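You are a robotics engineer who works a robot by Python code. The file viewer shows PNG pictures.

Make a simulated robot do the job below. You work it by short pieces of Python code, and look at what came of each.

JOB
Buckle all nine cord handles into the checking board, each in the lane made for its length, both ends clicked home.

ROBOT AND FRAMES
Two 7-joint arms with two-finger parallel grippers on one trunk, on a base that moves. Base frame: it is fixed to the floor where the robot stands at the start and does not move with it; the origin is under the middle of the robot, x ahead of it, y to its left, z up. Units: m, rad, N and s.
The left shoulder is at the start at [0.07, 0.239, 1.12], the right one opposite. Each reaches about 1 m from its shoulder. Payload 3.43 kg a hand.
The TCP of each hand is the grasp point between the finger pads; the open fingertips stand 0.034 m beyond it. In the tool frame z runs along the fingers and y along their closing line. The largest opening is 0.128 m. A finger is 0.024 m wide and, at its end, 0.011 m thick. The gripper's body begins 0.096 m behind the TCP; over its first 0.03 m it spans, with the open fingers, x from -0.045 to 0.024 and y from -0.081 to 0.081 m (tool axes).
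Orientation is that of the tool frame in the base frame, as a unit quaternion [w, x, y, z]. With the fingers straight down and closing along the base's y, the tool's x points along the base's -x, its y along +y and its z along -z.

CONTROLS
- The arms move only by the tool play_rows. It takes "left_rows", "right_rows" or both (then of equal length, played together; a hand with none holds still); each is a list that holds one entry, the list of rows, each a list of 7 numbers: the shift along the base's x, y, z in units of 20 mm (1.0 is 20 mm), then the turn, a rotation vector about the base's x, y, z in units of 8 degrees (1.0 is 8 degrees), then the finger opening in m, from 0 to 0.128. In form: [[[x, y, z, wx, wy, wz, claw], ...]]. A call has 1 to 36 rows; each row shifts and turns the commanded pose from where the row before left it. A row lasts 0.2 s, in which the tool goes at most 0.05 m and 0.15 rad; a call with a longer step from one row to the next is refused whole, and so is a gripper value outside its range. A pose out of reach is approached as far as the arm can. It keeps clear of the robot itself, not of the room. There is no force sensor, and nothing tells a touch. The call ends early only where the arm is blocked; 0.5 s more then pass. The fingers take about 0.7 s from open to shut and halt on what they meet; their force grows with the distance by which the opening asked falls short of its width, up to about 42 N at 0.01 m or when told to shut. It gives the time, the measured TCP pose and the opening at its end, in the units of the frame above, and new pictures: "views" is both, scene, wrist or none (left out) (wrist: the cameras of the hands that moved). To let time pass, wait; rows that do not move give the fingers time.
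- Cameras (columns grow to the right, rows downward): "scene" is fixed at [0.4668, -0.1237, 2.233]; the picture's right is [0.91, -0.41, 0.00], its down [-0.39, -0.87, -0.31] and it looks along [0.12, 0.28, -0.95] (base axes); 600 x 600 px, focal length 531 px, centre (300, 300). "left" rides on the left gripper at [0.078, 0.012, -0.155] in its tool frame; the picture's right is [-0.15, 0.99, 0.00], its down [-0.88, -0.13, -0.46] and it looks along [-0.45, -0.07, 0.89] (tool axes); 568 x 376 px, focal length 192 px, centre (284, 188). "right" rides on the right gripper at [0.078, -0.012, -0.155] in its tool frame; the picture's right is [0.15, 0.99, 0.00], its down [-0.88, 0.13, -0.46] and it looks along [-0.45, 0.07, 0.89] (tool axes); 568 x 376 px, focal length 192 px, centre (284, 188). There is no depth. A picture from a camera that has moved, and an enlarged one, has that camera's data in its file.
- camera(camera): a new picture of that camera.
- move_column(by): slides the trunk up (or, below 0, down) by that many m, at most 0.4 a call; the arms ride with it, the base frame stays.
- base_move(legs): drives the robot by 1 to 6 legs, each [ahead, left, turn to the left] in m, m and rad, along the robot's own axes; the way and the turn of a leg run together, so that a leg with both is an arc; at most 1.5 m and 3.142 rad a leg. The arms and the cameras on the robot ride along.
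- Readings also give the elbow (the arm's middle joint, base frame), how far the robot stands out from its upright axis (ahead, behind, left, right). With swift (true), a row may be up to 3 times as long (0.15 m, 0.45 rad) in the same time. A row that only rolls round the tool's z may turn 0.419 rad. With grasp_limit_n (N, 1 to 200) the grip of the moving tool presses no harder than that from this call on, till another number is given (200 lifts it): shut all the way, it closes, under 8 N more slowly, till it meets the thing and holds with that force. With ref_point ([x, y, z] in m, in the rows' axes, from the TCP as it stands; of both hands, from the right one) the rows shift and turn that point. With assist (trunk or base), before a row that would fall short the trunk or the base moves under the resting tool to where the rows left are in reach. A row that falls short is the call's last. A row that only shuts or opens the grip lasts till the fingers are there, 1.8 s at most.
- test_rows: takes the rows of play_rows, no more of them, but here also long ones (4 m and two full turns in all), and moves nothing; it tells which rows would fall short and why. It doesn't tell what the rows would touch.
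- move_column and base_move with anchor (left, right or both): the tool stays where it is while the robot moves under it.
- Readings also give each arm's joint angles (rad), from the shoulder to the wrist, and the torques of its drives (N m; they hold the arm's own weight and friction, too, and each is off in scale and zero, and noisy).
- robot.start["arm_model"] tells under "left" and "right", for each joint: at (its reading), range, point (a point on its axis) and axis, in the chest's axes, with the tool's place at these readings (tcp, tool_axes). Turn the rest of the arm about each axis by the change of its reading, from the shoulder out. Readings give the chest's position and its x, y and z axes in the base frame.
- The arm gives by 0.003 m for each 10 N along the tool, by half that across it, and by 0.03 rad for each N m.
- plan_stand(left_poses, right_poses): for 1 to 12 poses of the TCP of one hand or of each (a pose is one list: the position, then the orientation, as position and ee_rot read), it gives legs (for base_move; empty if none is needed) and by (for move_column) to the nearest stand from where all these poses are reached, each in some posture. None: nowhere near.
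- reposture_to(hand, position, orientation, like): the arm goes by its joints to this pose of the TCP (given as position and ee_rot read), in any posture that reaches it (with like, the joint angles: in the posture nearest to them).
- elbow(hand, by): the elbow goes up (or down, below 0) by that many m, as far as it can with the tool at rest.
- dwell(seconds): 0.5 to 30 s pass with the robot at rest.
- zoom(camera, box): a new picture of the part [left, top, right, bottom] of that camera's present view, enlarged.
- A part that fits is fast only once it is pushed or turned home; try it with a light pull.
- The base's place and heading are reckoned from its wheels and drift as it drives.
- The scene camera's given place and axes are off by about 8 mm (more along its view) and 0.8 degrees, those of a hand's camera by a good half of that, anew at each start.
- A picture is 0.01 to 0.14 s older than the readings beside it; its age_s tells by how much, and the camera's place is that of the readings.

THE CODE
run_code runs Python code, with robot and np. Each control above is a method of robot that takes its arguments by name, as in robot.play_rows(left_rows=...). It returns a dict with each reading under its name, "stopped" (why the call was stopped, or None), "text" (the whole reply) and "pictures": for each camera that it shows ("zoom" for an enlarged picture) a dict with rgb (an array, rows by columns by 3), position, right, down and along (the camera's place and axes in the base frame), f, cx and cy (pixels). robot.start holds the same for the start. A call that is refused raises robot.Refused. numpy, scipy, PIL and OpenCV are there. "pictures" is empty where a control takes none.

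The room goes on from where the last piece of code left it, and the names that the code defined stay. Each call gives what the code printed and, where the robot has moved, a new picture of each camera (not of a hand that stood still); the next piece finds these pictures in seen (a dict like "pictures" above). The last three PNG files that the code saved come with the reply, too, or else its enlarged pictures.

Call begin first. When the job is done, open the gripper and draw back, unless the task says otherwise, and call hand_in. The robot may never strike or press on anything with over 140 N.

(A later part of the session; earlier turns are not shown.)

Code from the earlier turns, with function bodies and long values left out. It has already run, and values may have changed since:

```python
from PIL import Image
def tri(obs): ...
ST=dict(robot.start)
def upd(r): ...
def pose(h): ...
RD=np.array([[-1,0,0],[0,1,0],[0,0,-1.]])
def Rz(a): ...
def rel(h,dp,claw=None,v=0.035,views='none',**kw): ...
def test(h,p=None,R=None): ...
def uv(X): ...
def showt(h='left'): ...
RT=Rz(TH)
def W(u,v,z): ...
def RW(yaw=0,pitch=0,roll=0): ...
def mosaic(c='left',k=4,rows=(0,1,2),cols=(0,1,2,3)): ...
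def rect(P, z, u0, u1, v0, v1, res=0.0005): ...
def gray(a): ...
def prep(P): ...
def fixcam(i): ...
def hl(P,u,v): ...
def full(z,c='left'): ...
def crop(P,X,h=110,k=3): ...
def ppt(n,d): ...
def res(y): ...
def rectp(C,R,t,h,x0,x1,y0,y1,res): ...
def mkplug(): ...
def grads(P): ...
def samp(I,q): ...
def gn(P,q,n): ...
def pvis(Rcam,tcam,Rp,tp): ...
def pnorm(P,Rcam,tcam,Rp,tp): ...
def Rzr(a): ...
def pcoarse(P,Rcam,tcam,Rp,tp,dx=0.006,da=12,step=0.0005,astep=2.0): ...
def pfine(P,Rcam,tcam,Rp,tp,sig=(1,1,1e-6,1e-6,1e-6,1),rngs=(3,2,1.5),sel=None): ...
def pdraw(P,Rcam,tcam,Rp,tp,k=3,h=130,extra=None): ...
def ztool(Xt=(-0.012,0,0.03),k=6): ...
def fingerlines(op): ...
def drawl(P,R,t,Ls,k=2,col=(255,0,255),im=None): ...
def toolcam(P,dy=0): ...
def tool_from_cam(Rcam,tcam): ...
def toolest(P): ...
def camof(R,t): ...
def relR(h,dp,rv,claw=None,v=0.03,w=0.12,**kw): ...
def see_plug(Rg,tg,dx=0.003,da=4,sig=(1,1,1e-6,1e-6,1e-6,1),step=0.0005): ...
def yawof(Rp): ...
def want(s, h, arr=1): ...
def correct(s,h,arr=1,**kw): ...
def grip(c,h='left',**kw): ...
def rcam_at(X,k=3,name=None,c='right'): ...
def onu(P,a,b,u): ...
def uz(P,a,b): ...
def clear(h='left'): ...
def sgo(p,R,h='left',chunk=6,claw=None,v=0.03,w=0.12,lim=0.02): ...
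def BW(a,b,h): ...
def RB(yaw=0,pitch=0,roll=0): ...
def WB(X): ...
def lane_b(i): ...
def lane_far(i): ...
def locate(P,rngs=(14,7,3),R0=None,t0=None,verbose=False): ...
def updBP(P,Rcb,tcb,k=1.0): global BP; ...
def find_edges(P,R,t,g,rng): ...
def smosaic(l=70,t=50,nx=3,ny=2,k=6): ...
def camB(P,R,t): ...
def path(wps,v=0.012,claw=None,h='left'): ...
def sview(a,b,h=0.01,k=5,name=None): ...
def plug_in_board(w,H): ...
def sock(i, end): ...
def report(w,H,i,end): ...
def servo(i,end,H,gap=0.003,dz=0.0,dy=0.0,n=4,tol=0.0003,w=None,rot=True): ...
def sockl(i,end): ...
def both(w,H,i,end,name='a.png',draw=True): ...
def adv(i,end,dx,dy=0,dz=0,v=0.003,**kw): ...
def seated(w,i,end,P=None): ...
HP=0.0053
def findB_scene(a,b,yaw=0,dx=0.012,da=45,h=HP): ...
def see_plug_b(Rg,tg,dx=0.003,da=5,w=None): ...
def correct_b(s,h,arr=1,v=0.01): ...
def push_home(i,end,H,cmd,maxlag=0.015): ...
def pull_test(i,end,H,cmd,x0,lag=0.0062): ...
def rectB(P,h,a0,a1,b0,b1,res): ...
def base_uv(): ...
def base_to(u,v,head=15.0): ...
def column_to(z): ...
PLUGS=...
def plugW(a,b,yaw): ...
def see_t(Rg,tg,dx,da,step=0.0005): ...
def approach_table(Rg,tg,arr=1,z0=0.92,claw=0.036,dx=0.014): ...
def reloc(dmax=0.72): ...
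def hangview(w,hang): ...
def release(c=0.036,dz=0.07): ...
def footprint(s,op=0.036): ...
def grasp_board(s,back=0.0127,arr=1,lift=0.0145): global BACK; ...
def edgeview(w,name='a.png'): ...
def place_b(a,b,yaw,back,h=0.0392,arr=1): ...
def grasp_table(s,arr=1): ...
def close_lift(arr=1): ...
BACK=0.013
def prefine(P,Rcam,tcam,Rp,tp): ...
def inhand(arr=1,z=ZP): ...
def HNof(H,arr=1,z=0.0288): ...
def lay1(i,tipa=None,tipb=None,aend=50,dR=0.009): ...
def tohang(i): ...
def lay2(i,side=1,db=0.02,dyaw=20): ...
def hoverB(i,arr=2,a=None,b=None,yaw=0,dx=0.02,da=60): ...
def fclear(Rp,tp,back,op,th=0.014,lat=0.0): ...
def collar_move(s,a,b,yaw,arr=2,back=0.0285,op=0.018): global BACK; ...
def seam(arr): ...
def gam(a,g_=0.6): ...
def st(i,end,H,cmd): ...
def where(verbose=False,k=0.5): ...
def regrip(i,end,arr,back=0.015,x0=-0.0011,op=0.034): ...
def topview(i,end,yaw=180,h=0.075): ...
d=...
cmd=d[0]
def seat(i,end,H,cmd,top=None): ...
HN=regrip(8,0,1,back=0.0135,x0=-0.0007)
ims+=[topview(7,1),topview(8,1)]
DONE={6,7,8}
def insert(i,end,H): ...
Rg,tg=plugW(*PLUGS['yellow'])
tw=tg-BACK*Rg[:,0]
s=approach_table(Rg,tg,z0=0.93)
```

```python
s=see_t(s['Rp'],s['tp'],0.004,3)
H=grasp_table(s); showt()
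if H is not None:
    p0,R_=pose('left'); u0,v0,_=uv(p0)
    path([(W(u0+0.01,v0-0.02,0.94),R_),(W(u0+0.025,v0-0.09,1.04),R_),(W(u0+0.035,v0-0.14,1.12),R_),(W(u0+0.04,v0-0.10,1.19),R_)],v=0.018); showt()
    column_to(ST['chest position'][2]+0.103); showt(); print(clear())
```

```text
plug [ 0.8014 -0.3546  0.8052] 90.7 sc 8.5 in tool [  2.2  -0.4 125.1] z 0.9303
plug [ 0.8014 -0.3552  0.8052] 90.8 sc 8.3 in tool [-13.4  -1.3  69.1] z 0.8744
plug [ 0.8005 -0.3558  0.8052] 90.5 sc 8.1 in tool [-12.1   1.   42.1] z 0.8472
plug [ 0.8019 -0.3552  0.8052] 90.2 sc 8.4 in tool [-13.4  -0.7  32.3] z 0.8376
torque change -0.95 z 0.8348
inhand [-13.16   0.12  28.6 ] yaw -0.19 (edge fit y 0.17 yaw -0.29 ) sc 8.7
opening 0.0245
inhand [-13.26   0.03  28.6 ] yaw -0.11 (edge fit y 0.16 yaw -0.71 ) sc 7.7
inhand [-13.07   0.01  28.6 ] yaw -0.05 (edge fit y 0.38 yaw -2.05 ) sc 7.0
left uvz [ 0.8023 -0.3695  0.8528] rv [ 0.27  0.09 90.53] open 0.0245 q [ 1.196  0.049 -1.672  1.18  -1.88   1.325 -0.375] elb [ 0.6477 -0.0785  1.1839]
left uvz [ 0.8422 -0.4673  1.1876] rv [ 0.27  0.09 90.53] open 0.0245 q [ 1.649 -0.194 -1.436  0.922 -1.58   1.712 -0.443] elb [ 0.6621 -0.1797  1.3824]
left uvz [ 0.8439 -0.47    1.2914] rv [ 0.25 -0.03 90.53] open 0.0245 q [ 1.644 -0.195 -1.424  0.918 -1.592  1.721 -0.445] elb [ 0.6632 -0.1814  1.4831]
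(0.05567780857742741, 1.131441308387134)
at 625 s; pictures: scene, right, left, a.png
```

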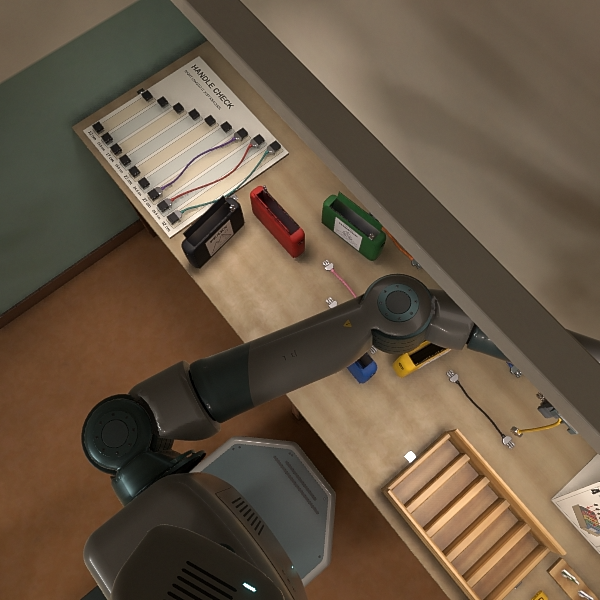

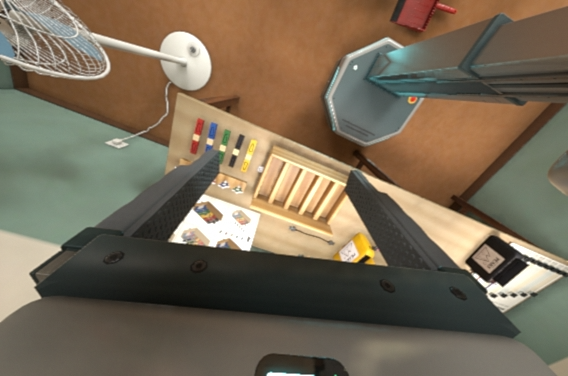

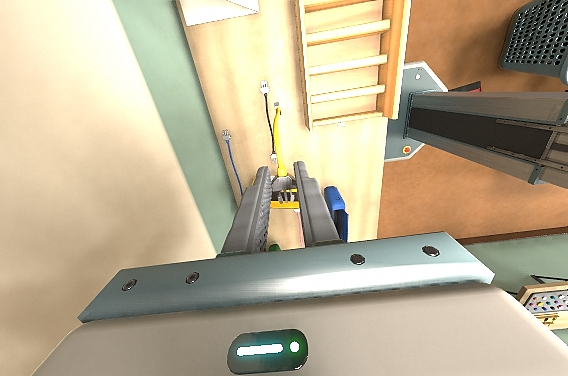

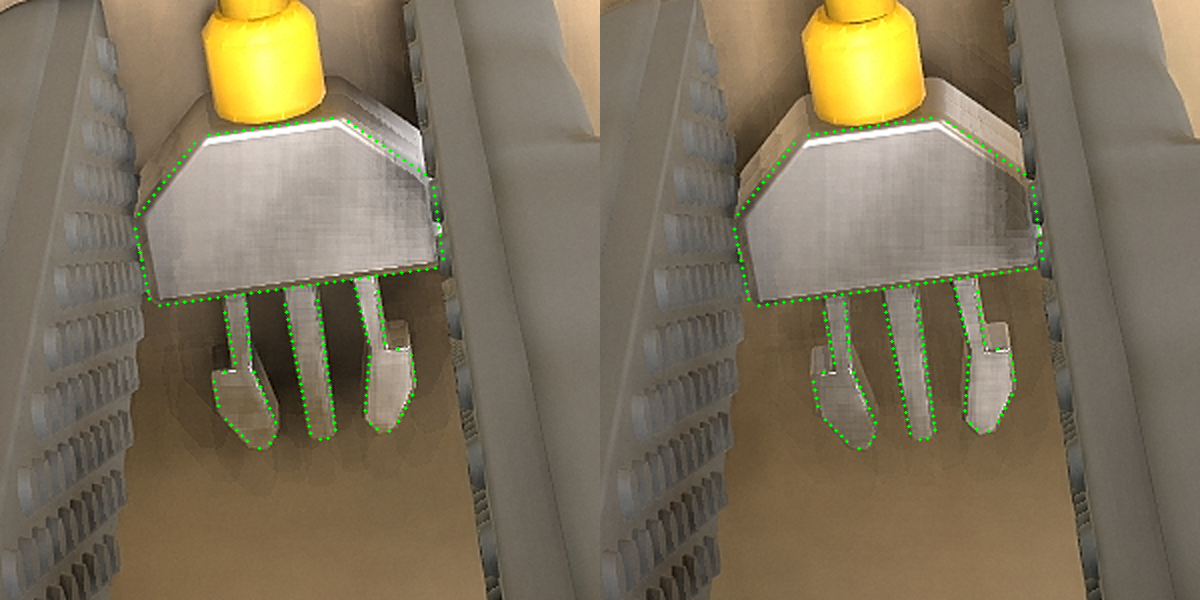

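```python
ok=sgo(W(0.845,-0.02,1.293),R_,v=0.015,chunk=10); showt(); print(clear())
base_to(0.18,0.20)
ok=ok and sgo(W(0.80,0.66,1.285),RW(135),v=0.015,chunk=8); showt(); print(clear())
column_to(1.34); ok,hang=tohang(5); showt()
w=reloc(); P,z=hangview(w,hang)
```

```text
left uvz [ 0.8424 -0.0183  1.2952] rv [ 0.27  0.09 90.53] open 0.0245 q [ 1.595  0.733 -1.372  1.541 -1.559  1.789 -0.752] elb [0.5909 0.2017 1.458 ]
(0.05507045535422536, 0.7482745544068292)
base (array([0.1818, 0.2105]), 0.256) None
left uvz [0.7993 0.6564 1.286 ] rv [  0.56  -0.22 134.87] open 0.0245 q [ 1.564  1.026 -1.346  1.573 -1.578  1.794 -0.243] elb [0.4976 0.7998 1.4508]
(0.05028667427220122, 0.15024982541022286)
left uvz [0.8036 0.6724 1.1651] rv [  -0.56   -0.11 -179.48] open 0.0245 q [ 1.532  1.04  -1.356  1.536 -1.595  1.752  0.501] elb [0.4915 0.8004 1.34  ]
locate n 352 med 0.11 out 0.04 d [-5.6  3.2  2.1] [-0.    0.06 -0.31]
BP [0.5779 0.7166 0.001  0.8119]
expected [ 0.2616 -0.0442  0.0746]
at 650 s; pictures: scene, right, left, a.png
```

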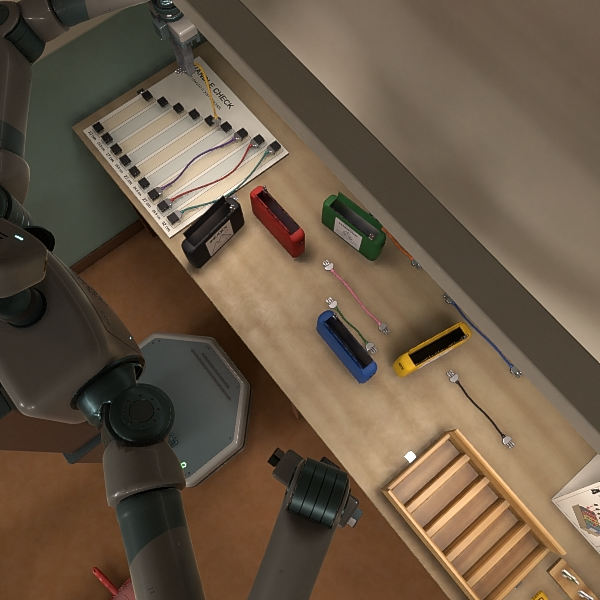

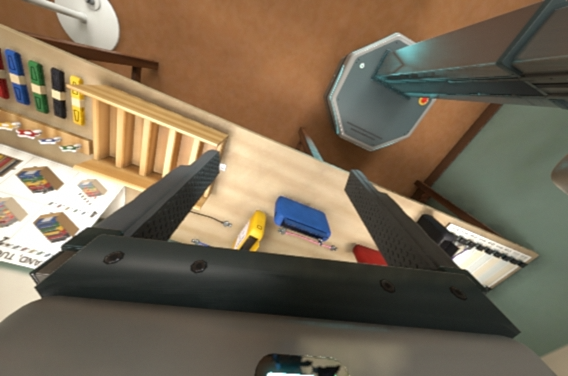

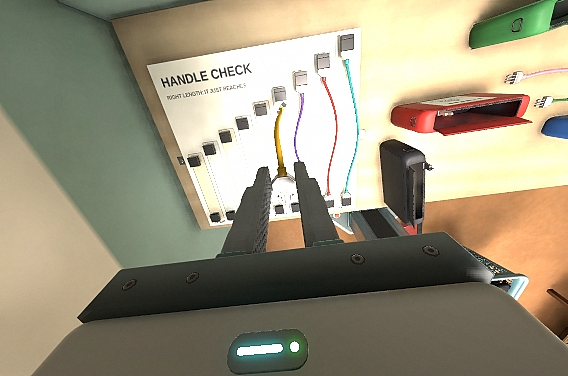

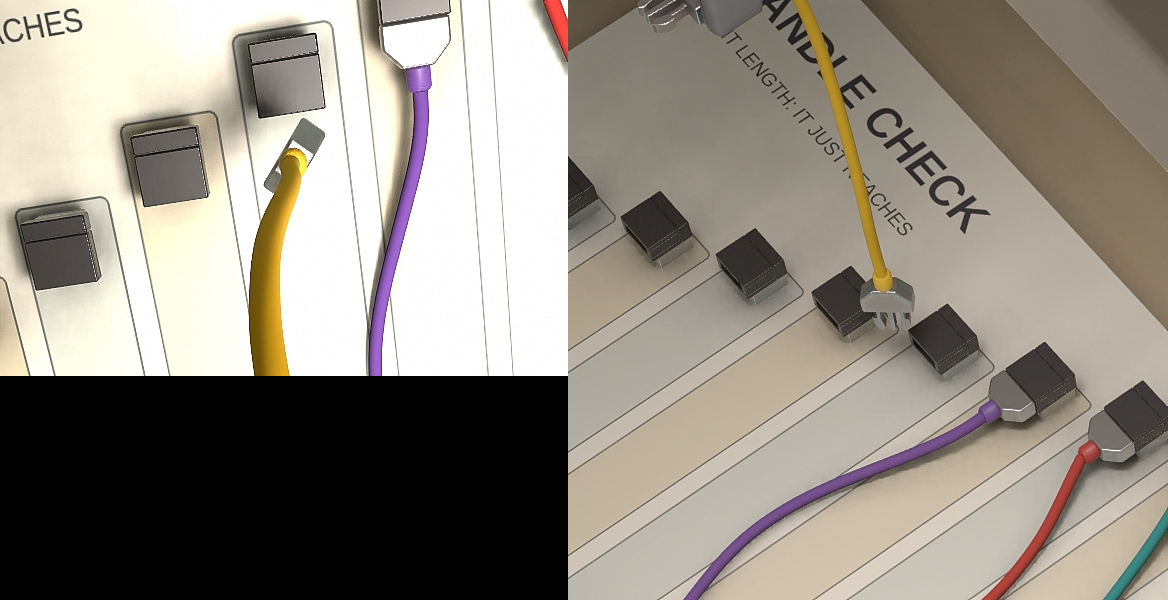

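```python
X,e=tri([(P,294,157),(z,882-568,277)]); off=X-w['t']; print(X,e,off,'hang',-off[2]+0.038)
lay1(5,tipa=lane_far(5)-0.024-(off[0]-0.04),tipb=lane_b(5)-off[1]); z=sview(0.2,-0.05,0.02,5,'a.png')
```

```text
[ 0.2712 -0.0487  0.0894] [0.0013, 0.0013] [ 0.0454 -0.0044 -0.2628] hang 0.30079775717693635
at 659 s; pictures: scene, left, a.png
```

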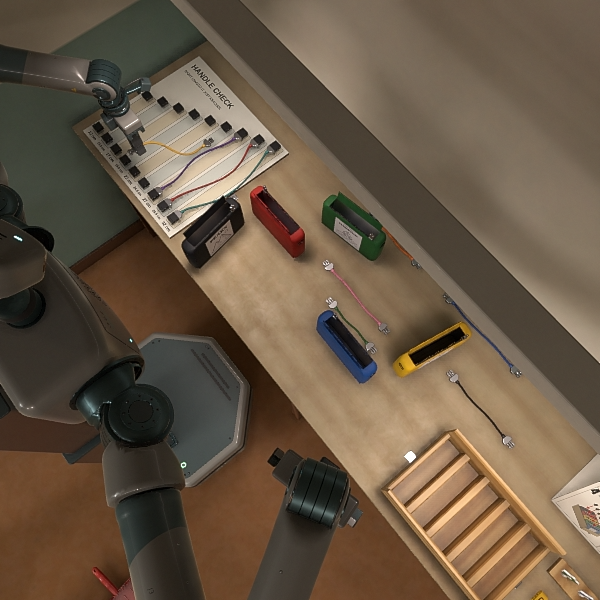

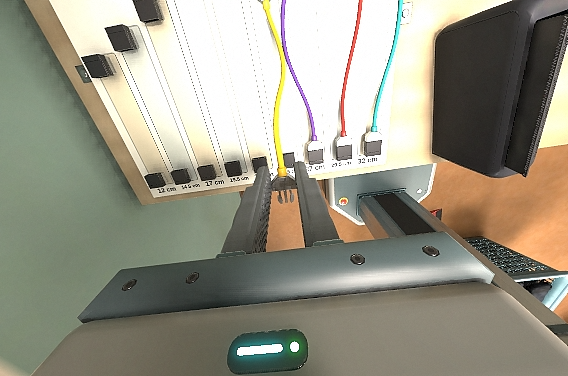

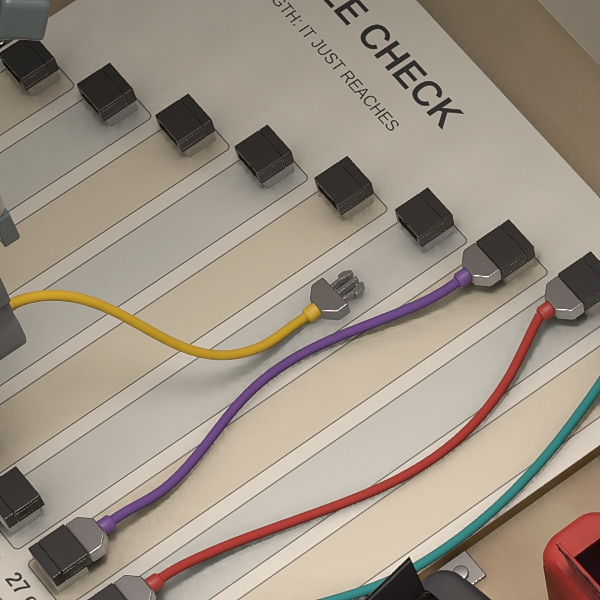

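```python
lay2(5); showt(); HN=HNof(H,z=0.029); ok=insert(5,0,HN); print(ok)
if ok:
    release(); z=sview(0.16,-0.03,0.01,4,'a.png')
```

```text
left uvz [0.6168 0.6644 0.8641] rv [   0.05    0.36 -179.94] open 0.0245 q [ 1.056  1.286 -1.648  1.962 -1.957  1.11   0.78 ] elb [0.3792 0.85   1.2625]
inhand [-13.1   -0.01  28.6 ] yaw -0.48 (edge fit y -0.18 yaw 0.32 ) sc 7.4
face [-24.23   0.95   5.21] tip [-7.23  0.86  5.21] rot [-0.16 -0.   -0.3 ] n 331 0.11
face [-24.97  -0.07   0.88] tip [-7.97 -0.16  0.86] rot [-0.14  0.07 -0.28] n 331 0.11
face [-24.97  -0.07   0.88] tip [-7.97 -0.16  0.86] rot [-0.14  0.07 -0.28] n 331 0.11
face [-19.09   0.13  -0.34] tip [-2.09  0.05 -0.36] rot [-0.18  0.06 -0.26] n 319 0.12
face [-19.85   0.14  -0.22] tip [-2.85  0.06 -0.23] rot [-0.17  0.06 -0.26] n 321 0.12
face [-19.85   0.14  -0.22] tip [-2.85  0.06 -0.23] rot [-0.17  0.06 -0.26] n 321 0.12
face [-14.71   0.31   0.  ] tip [ 2.29  0.24 -0.04] rot [-0.19  0.16 -0.26] n 320 0.12
cmd 7.5 [2.7, 2.45] face [-1.24  0.25  0.24] tip [15.75  0.13 -0.11] rot [ 0.02  1.19 -0.39] n 322 0.16
cmd 10.5 [3.53, 2.89] face [-1.19  0.23  0.27] tip [15.81  0.14 -0.11] rot [ 0.03  1.31 -0.31] n 322 0.14
HOME
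True
at 671 s; pictures: scene, left, a.png
```

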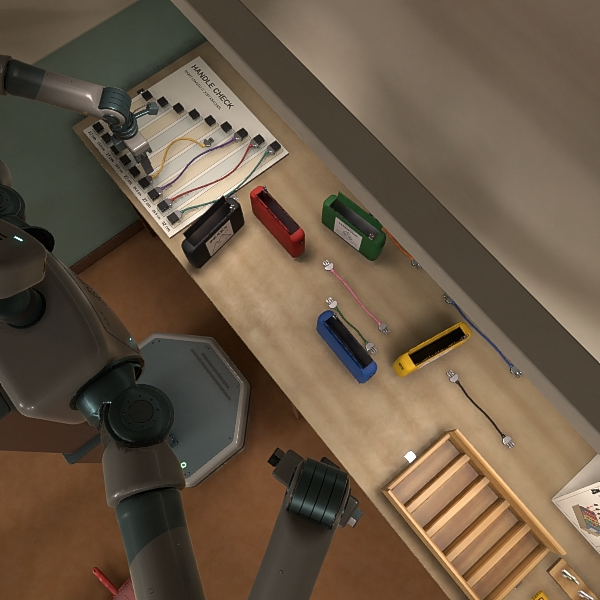

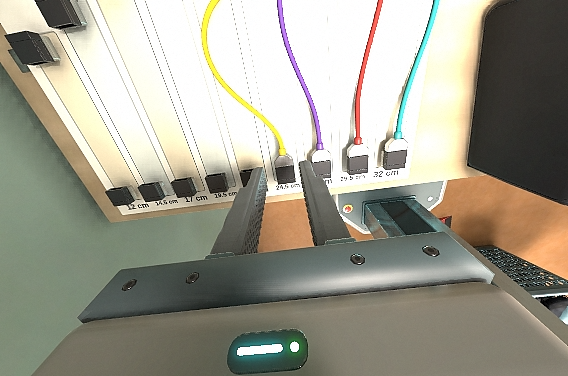

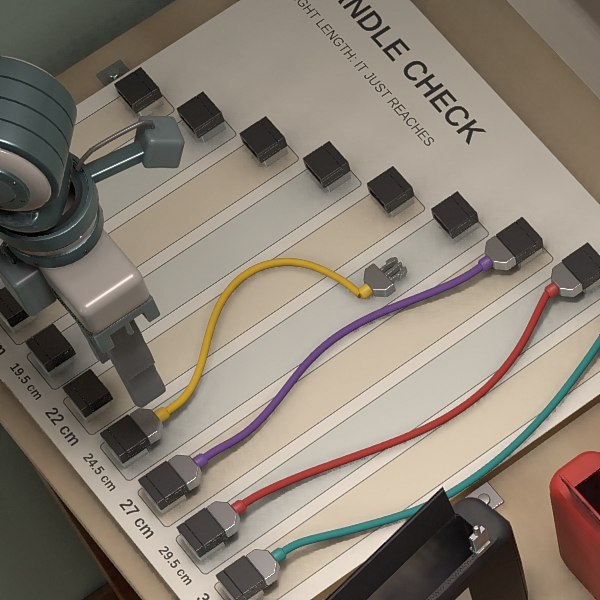

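```python
s=hoverB(5,a=0.223,yaw=10,dx=0.012,da=25); print(fclear(s['Rp'],s['tp'],0.013,0.034))
```

```text
scene plug [ 0.2226 -0.0525  0.0053] 5.0 7.4
left uvz [0.7887 0.6634 0.8978] rv [   0.42    0.47 -174.85] open 0.0359 q [ 1.185  1.002 -1.532  1.487 -1.766  1.267  0.604] elb [0.4908 0.7922 1.2391]
plug [ 0.2235 -0.0517  0.0053] 2.8 sc 7.3 186 0.52 in tool [13.6  0.3 81.3]
36.9
at 674 s; pictures: scene, left, c.png, b.png
```

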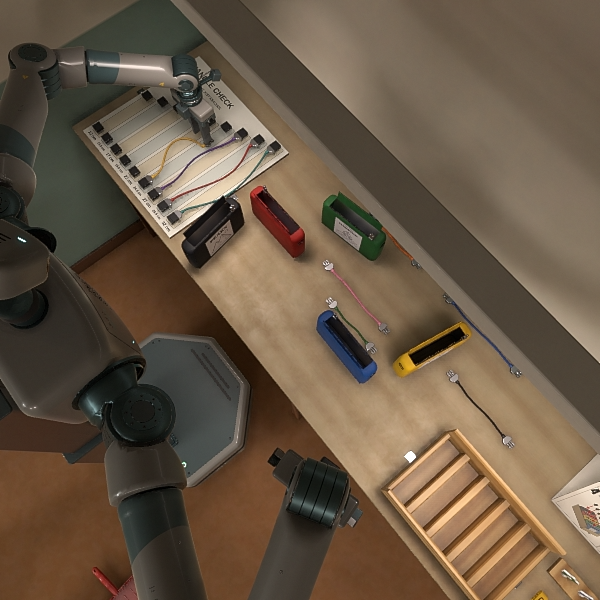

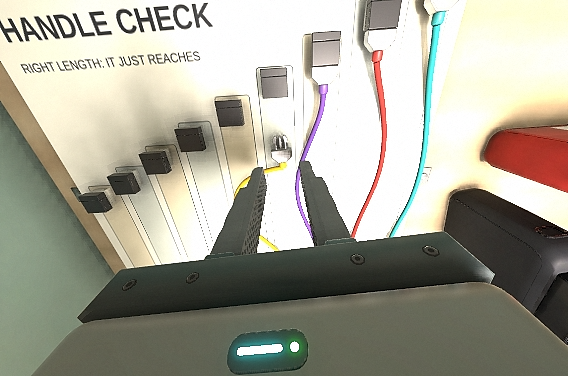

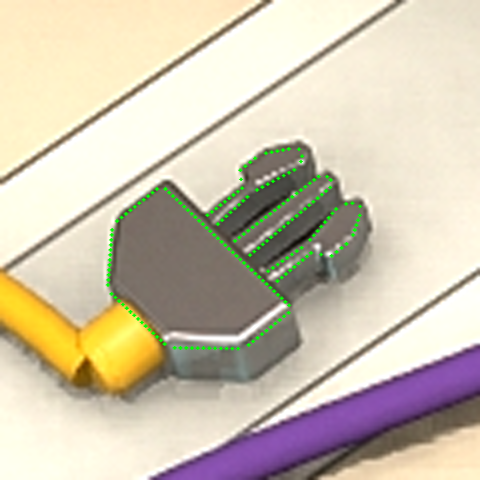

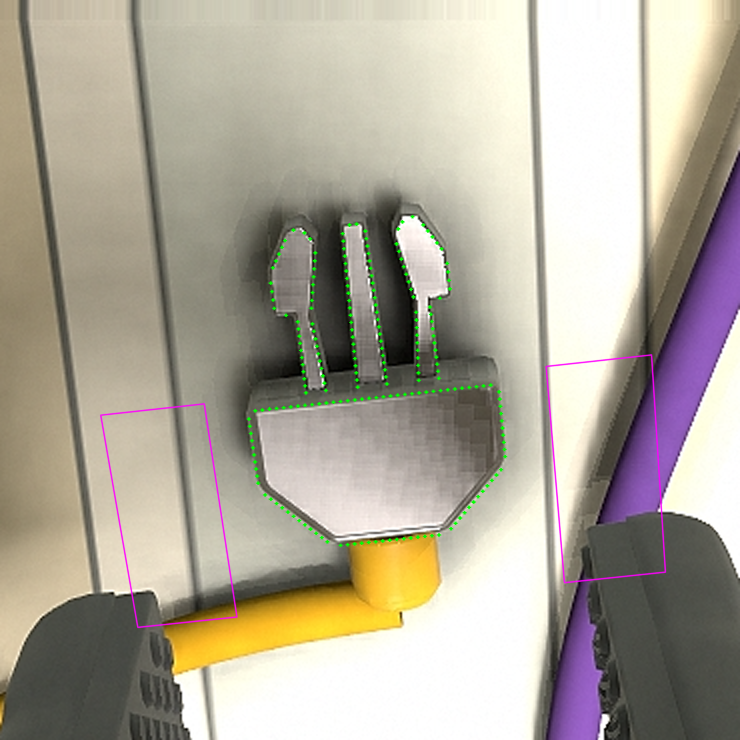

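```python
def forward_move(s,a,b,yaw,arr=2,back=-0.004,op=0.031):
    global BACK
    B0=BACK; BACK=back
    try:
        grip(op); print('socket clearance',fclear(s['Rp'],s['tp'],back,op),fclear(Rz(yaw),np.array([a,b,HP]),back,op))
        for h in(0.03,0.012,0.0006):
            correct_b(s,h,arr,v=0.008); w=where(); s=dict(s,R=w['R'],t=w['t'])
        print('plug in tool',(w['R'].T@(s['tp']-w['t'])*1000).round(1)); hh=w['t'][2]
        grip(0.0); print('opening',ST['left_opening']); rel('left',[0,0,0.002],v=0.003)
        place_b(a,b,yaw,back,h=hh+0.002,arr=arr); rel('left',[0,0,-0.002],v=0.003); grip(op); rel('left',[0,0,0.045],v=0.012)
    finally: BACK=B0
    tw=np.array([a,b,0.08])-BACK*Rz(yaw)[:,0]; sgo(BW(*tw),RB(yaw+(180 if arr==2 else 0)),claw=0.034)
    s=see_plug_b(Rz(yaw),np.array([a,b,HP]),0.007,36); Image.fromarray(footprint(s,0.034)).save('b.png'); print('finger clearance',fclear(s['Rp'],s['tp'],0.013,0.034)); return s
s=forward_move(s,lane_far(5)-0.03,lane_b(5),-5)
```

```text
socket clearance 20.8 8.0
plug in tool [-3.2 -0.2 29.6]
opening 0.0248
plug [ 0.253  -0.0493  0.0053] -4.5 sc 7.0 170 0.53 in tool [12.9 -0.4 75.1]
finger clearance 6.1
at 684 s; pictures: scene, left, b.png
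```

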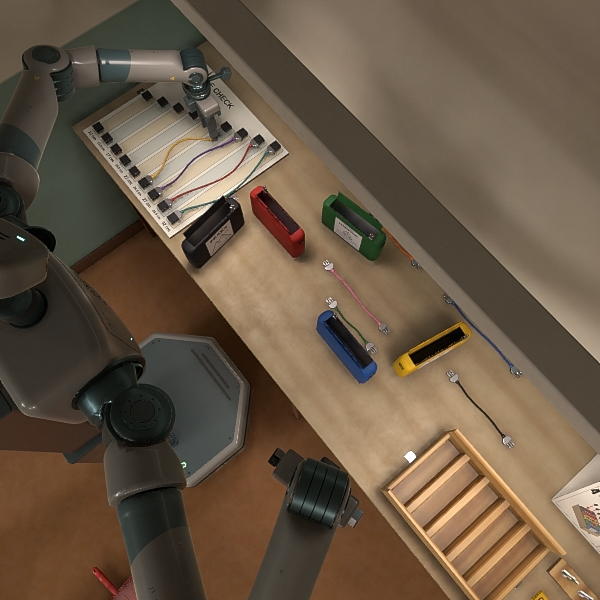

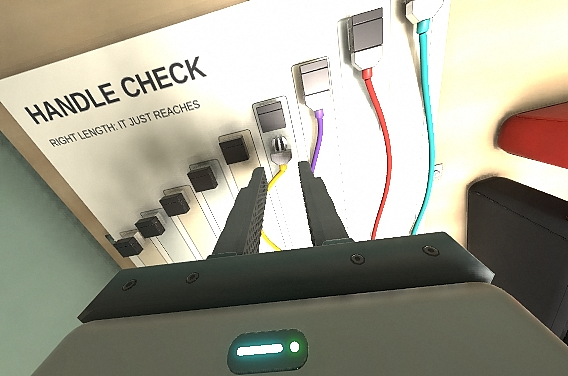

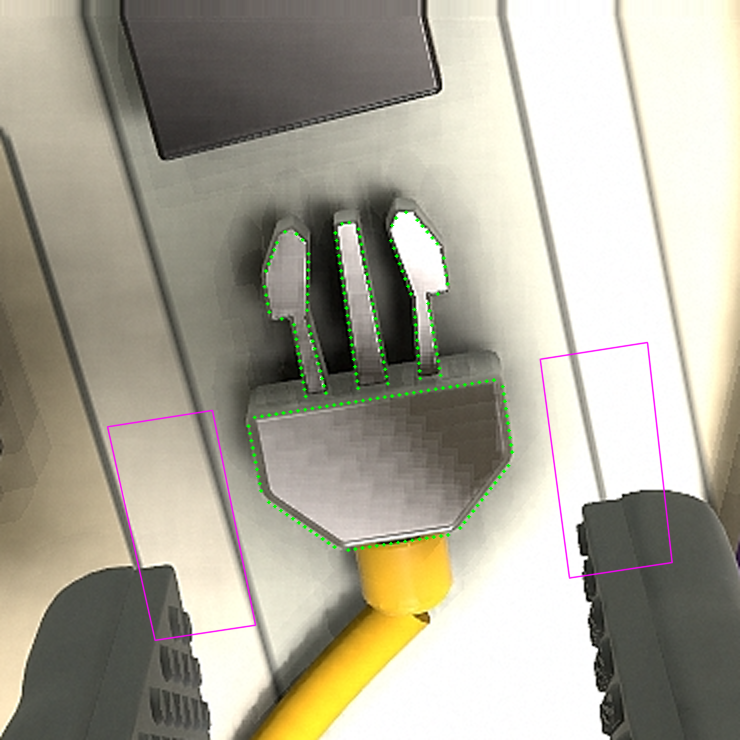

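```python
def seamcheck(i,yaw=180):
    ims=[]
    for e in(1,0):
        im=topview(i,e,yaw); gm=gray(im)[250:390].mean(0)
        im=im.copy(); im[100:130,37]=(0,255,0); im[510:540,37]=(0,255,0); ims.append(im)
    Image.fromarray(np.hstack(ims[::-1])).resize((780,480),Image.LANCZOS).save('c.png')
def finishB(i,s,arr=2):
    H=grasp_board(s,back=0.013,arr=arr)
    if H is None: return False
    HN=HNof(H,arr=arr,z=H['z']); ok=insert(i,1,HN); print(ok)
    if ok: release(0.034,0.05); DONE.add(i)
    return ok
if finishB(5,s): seamcheck(5)
```

```text
plug [ 0.2534 -0.0494  0.0053] -3.2 sc 6.8 157 0.33 in tool [14.2  0.1 59.2]
plug [ 0.2538 -0.0494  0.0053] -3.5 sc 6.0 135 0.43 in tool [12.9 -0.2 42.6]
plug [ 0.2537 -0.0493  0.0053] -4.2 sc 5.9 156 0.34 in tool [13.8 -0.1 31.4]
plug [ 0.254  -0.0493  0.0053] -4.3 sc 6.3 148 0.29 in tool [13.5 -0.3 29.2]
opening 0.0247 plug z in tool 29.34
inhand [14.05  0.1  28.6 ] yaw -0.58 (edge fit y -0.12 yaw -0.68 ) sc 5.7
inhand [13.62  0.09 28.6 ] yaw -0.42 (edge fit y 0.09 yaw -0.32 ) sc 5.7
inhand [13.57  0.09 28.6 ] yaw -0.38 (edge fit y 0.07 yaw -0.48 ) sc 5.5
face [-26.84   0.71  -0.63] tip [-9.88 -0.56 -0.65] rot [-0.19  0.07 -4.28] n 205 0.25
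face [-25.32   0.18   0.8 ] tip [-8.32 -0.08  0.73] rot [-0.25  0.24 -0.89] n 223 0.2
face [-25.32   0.18   0.8 ] tip [-8.32 -0.08  0.73] rot [-0.25  0.24 -0.89] n 223 0.2
face [-19.39   0.41  -0.86] tip [-2.39  0.57 -0.9 ] rot [0.18 0.12 0.55] n 224 0.2
face [-19.08  -0.32   0.71] tip [-2.08 -0.28  0.76] rot [-0.02 -0.17  0.14] n 220 0.2
face [-19.21  -0.19   0.05] tip [-2.21 -0.17  0.12] rot [-0.16 -0.23  0.04] n 218 0.21
face [-19.21  -0.19   0.05] tip [-2.21 -0.17  0.12] rot [-0.16 -0.23  0.04] n 218 0.21
face [-14.84  -0.15  -0.12] tip [ 2.16 -0.13 -0.05] rot [-0.15 -0.23  0.05] n 210 0.24
cmd 6.0 [-1.05, -2.78] face [-0.49  0.42  0.1 ] tip [16.51  0.44 -0.02] rot [-0.09  0.39  0.09] n 175 0.27
poor locate 187 0.3751568739489378
cmd 9.0 [-1.8, -4.3] face [0.19 0.41 0.27] tip [17.19  0.46  0.03] rot [0.03 0.81 0.17] n 187 0.38
cmd 11.5 [-1.97, -5.44] face [-0.22  0.46 -0.13] tip [16.78  0.47 -0.54] rot [-0.01  1.37  0.02] n 178 0.24
HOME
True
5 1 camera offset [ -0.1   1.  210.2]
5 0 camera offset [  0.2  -1.4 210.2]
at 704 s; pictures: scene, left, a.png, c.png
```

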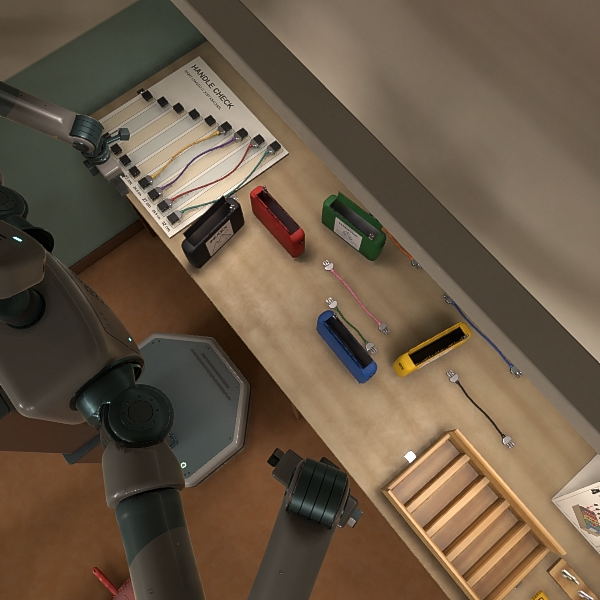

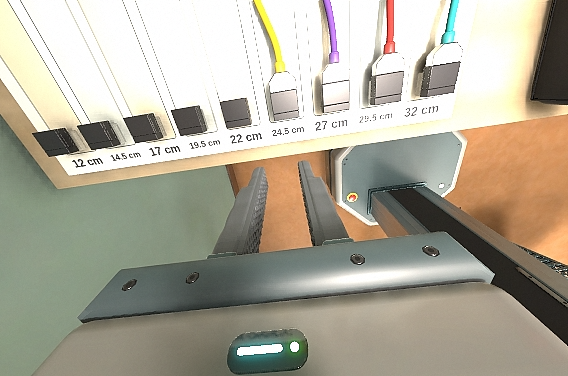

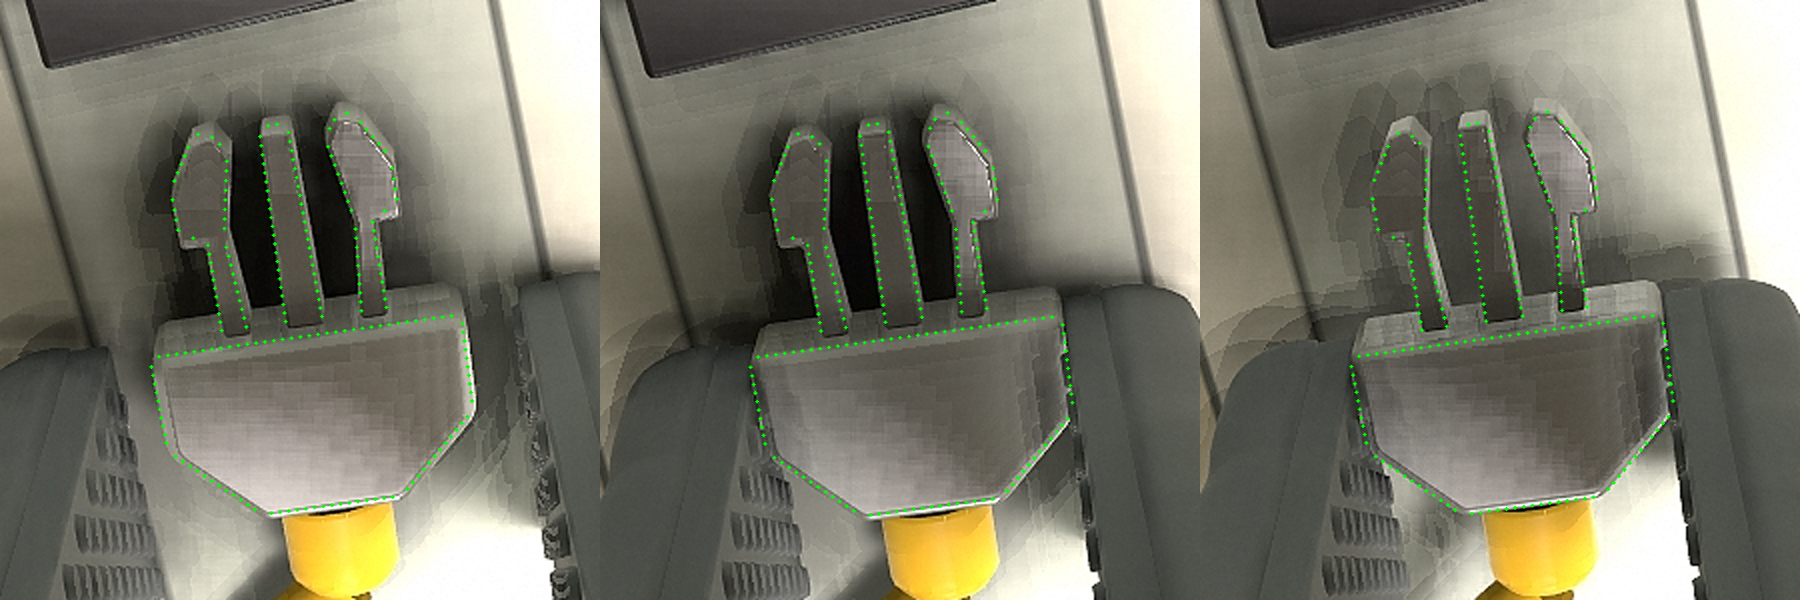

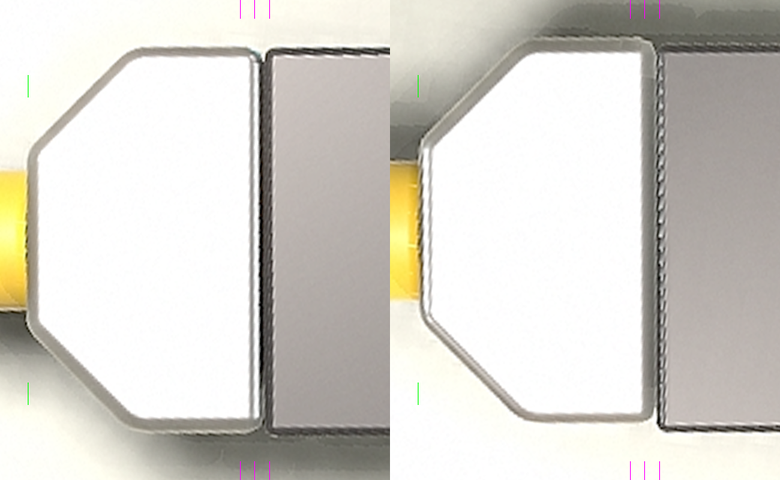

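```python
sgo(BW(0.05,-0.05,0.28),RB(135)); ok=sgo(W(0.74,0.36,1.10),RW(45),claw=0.0); showt()
base_to(0.18,-0.45); base_to(0.24,-0.45); column_to(1.27)
ok=sgo(W(0.86,-0.36,1.06),RW(0,-10)); showt()
Rg,tg=plugW(0.448,-1.153,-90); print(uv(tg))
ok=ok and sgo(tg+W(-0.04,0,0.14),RW(0,-25)); showt()
M=mosaic(); R,t=toolest(M); Rcam,tcam=camof(R,t); C=camB(M,Rcam,tcam)
Image.fromarray(rect(C,0.805,0.82,1.12,-0.62,-0.22,0.0004)[0]).save('a.png')
```

```text
left uvz [0.7403 0.3609 1.0988] rv [ 0.35 -0.05 44.59] open 0.0 q [ 1.449  0.63  -1.417  1.93  -1.639  1.686 -1.072] elb [0.6122 0.6726 1.3029]
base (array([ 0.1798, -0.4763]), 0.25) None
base (array([ 0.2366, -0.4499]), 0.265) None
left uvz [ 0.8596 -0.3608  1.0587] rv [ 0.22 -9.75  0.11] open 0.0 q [ 1.527  0.466 -1.45   1.805 -1.756  1.641 -1.822] elb [ 0.7044 -0.0429  1.2586]
[ 1.027  -0.4358  0.8052]
left uvz [ 0.9883 -0.4347  0.9469] rv [  0.01 -24.68  -0.07] open 0.0 q [ 1.391  0.237 -1.578  1.405 -2.145  1.332 -1.906] elb [ 0.7246 -0.1383  1.1918]
at 725 s; pictures: scene, right, left, a.png
```

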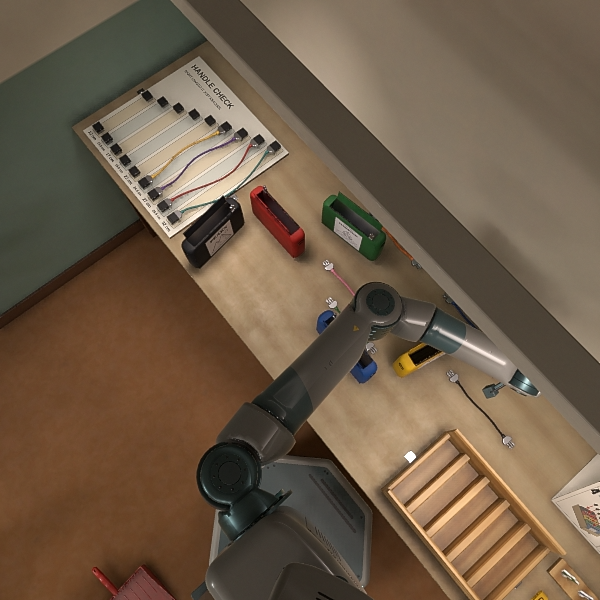

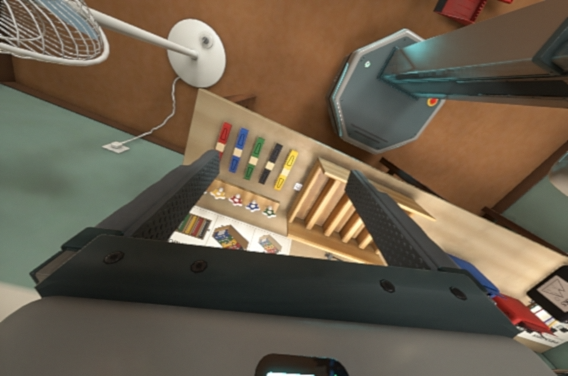

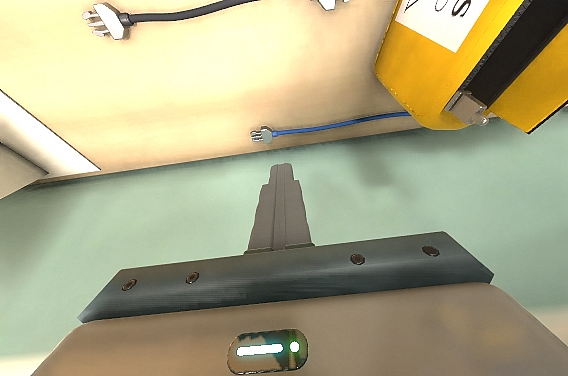

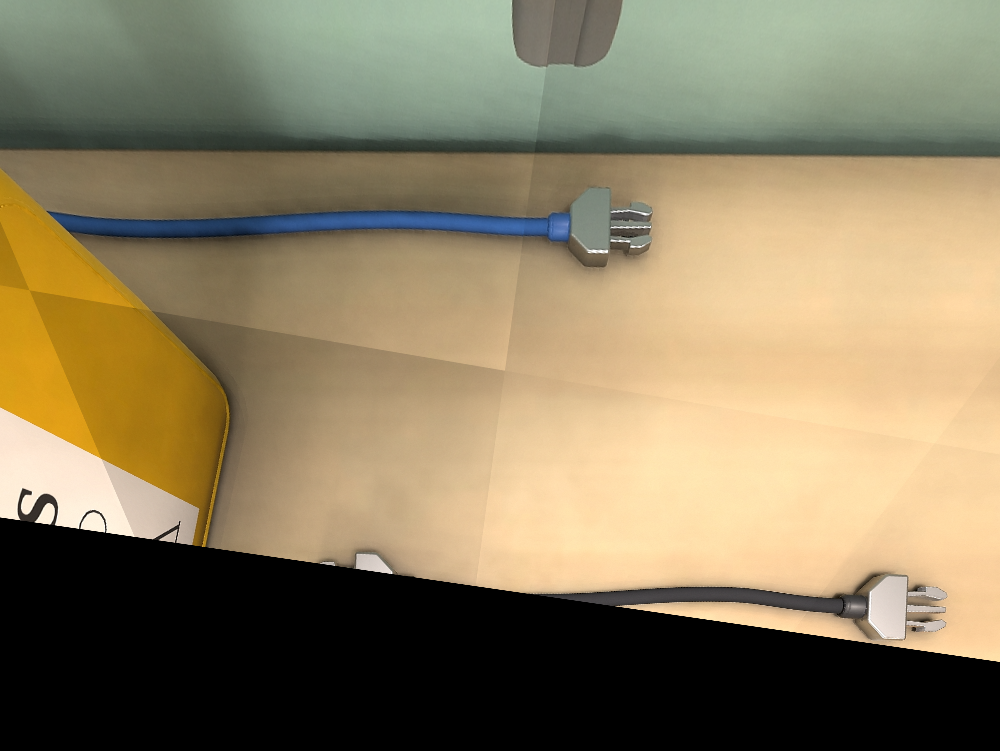

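```python
s=see_t(RT@Rz(-91),W(1.029,-0.4636,0.8052),0.005,5)
def press_drag(s,d,pitch=-25,over=0.0025):
    Rw=RW(0,pitch); c=s['tp']+s['Rp']@[-0.006,0,0.0053]+W(0.002,0,0); tw=c-Rw@[0.0115,0,0.034]
    sgo(tw+[0,0,0.03]+W(-0.01,0,0),Rw,claw=0.0,v=0.015); sgo(tw+[0,0,0.006],Rw,claw=0.0,v=0.008)
    P=ztool((0,0,0.03)); R,t=toolest(P); tq=ST['left_joint torques'][0]; print('above',uv(t-tw)*1000)
    rel('left',tw-[0,0,over]-t,v=0.003); print('torque change',round(ST['left_joint torques'][0]-tq,2),uv(pose('left')[0]-tw)*1000); a=ztool((0,0,0.03),4)['rgb']
    rel('left',W(*d,0),v=0.005); b=ztool((0,0,0.03),4)['rgb']; print(uv(pose('left')[0]-tw)*1000)
    rel('left',[0,0,0.05],v=0.012); c=ztool((0,0,0.08),4)['rgb']
    Image.fromarray(np.hstack([a,b,c])).save('a.png')
press_drag(s,(-0.06,0.005)); showt()
```

```text
plug [ 1.0285 -0.463   0.8052] -90.9 sc 7.2 in tool [ 22.3 -27.9 146. ] z 0.9472
above [-0.943   1.1765  6.9062]
torque change -1.75 [ 0.4163  0.2583 -1.3746]
[-60.7329   6.1869  -0.8746]
left uvz [ 0.9665 -0.4521  0.893 ] rv [ -0.38 -24.99   0.06] open 0.0 q [ 1.316  0.213 -1.618  1.415 -2.229  1.293 -1.833] elb [ 0.7189 -0.1477  1.1611]
at 734 s; pictures: scene, left, a.png
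```

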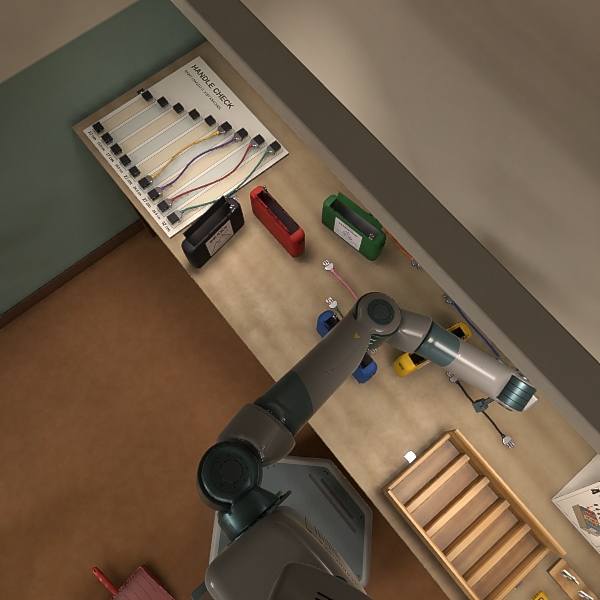

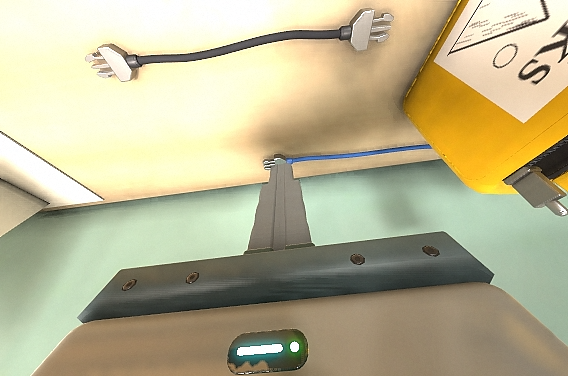

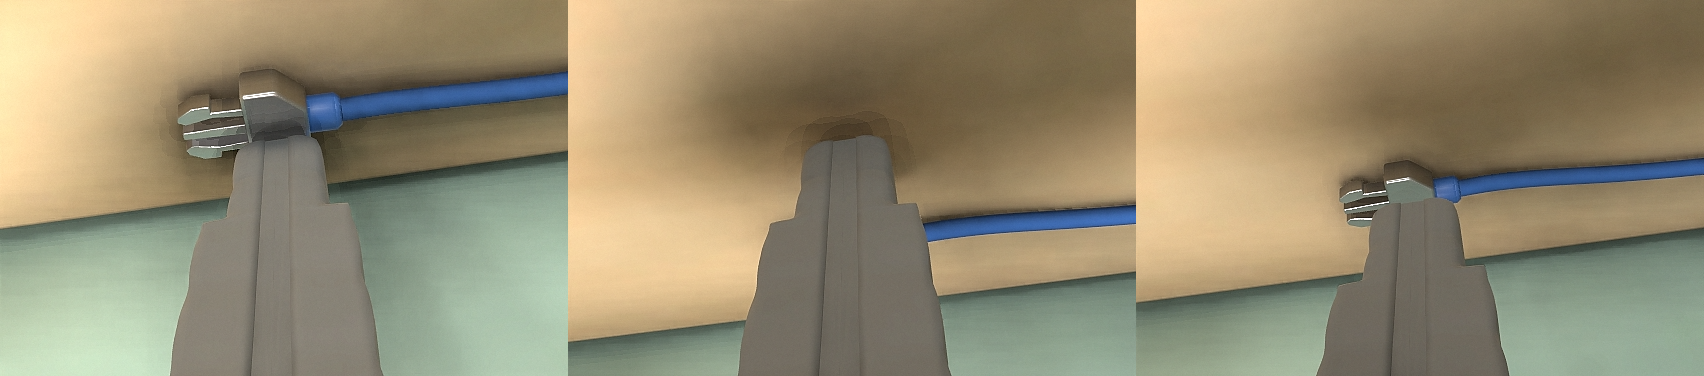

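```python
rel('left',[0,0,0.04])
s=see_t(s['Rp'],s['tp']+W(-0.015,0,0),0.016,8,0.0008); Image.fromarray(pdraw(s['P'],s['Rcam'],s['tcam'],s['Rp'],s['tp'],2,150)).save('a.png')
```

```text
plug [ 1.0198 -0.4623  0.8052] -88.0 sc 7.7 in tool [  6.9 -10.7 139.5] z 0.9345
at 735 s; pictures: scene, left, a.png
```

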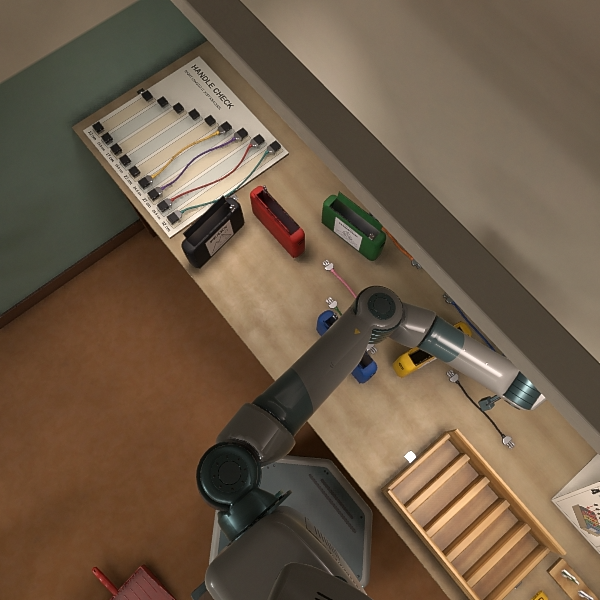

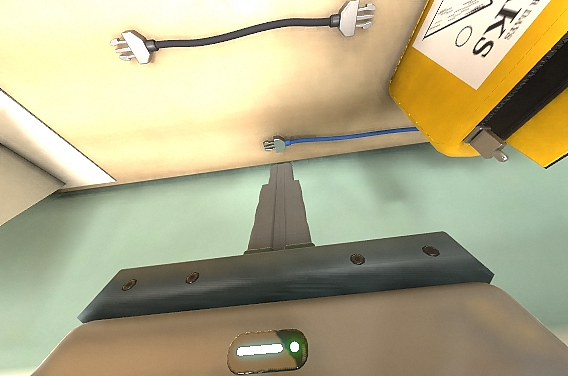

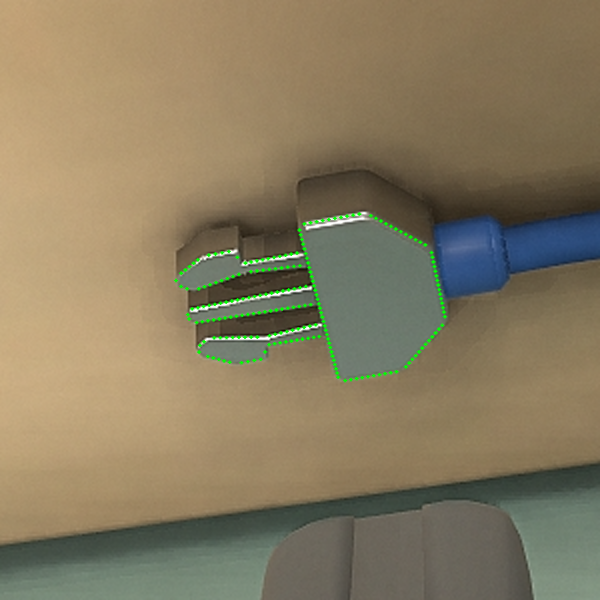

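```python
def hook(s,d,x=-0.005,far=0.0128,pitch=-20,edge=None):
    Rw=RW(0,pitch); c=s['tp']+s['Rp']@[x,0,0]+W(far+0.0052,0,0); c[2]=0.8018; tw=c-Rw@[0.0115,0,0.034]
    print('far corner u',uv(tw+Rw@[-0.012,0,0.034])[0])
    sgo(tw-0.06*Rw[:,2],Rw,claw=0.0,v=0.015); sgo(tw-0.016*Rw[:,2],Rw,claw=0.0,v=0.008)
    P=ztool((0,0,0.03),4); R,t=toolest(P); a=P['rgb']; tq=ST['left_joint torques'][0]
    rel('left',tw-t,v=0.003); print('torque change',round(ST['left_joint torques'][0]-tq,2),uv(pose('left')[0]-tw)*1000); b=ztool((0,0,0.03),4)['rgb']
    rel('left',W(*d,0),v=0.005); c=ztool((0,0,0.03),4)['rgb']; print(uv(pose('left')[0]-tw)*1000)
    rel('left',W(0.008,0,0.002),v=0.005); rel('left',[0,0,0.09],v=0.012)
    Image.fromarray(np.hstack([a,b,c])).save('a.png')
hook(s,(-0.052,0.004)); showt()
s=see_t(s['Rp'],s['tp']+W(-0.05,0.004,0),0.012,40,0.0008); Image.fromarray(pdraw(s['P'],s['Rcam'],s['tcam'],s['Rp'],s['tp'],2,150)).save('b.png')
```

```text
far corner u 1.05967640379468
torque change 0.0 [-0.3036 -0.2997  0.4172]
[-53.0941   3.5963  -1.1828]
left uvz [ 0.993  -0.4531  0.9285] rv [  0.04 -19.99   0.06] open 0.0 q [ 1.379  0.164 -1.573  1.262 -2.061  1.328 -1.988] elb [ 0.7291 -0.1659  1.1883]
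plug [ 0.9661 -0.451   0.8052] -117.0 sc 8.1 in tool [ 67.5   2.8 107.3] z 0.9291
at 745 s; pictures: scene, left, a.png, b.png
```

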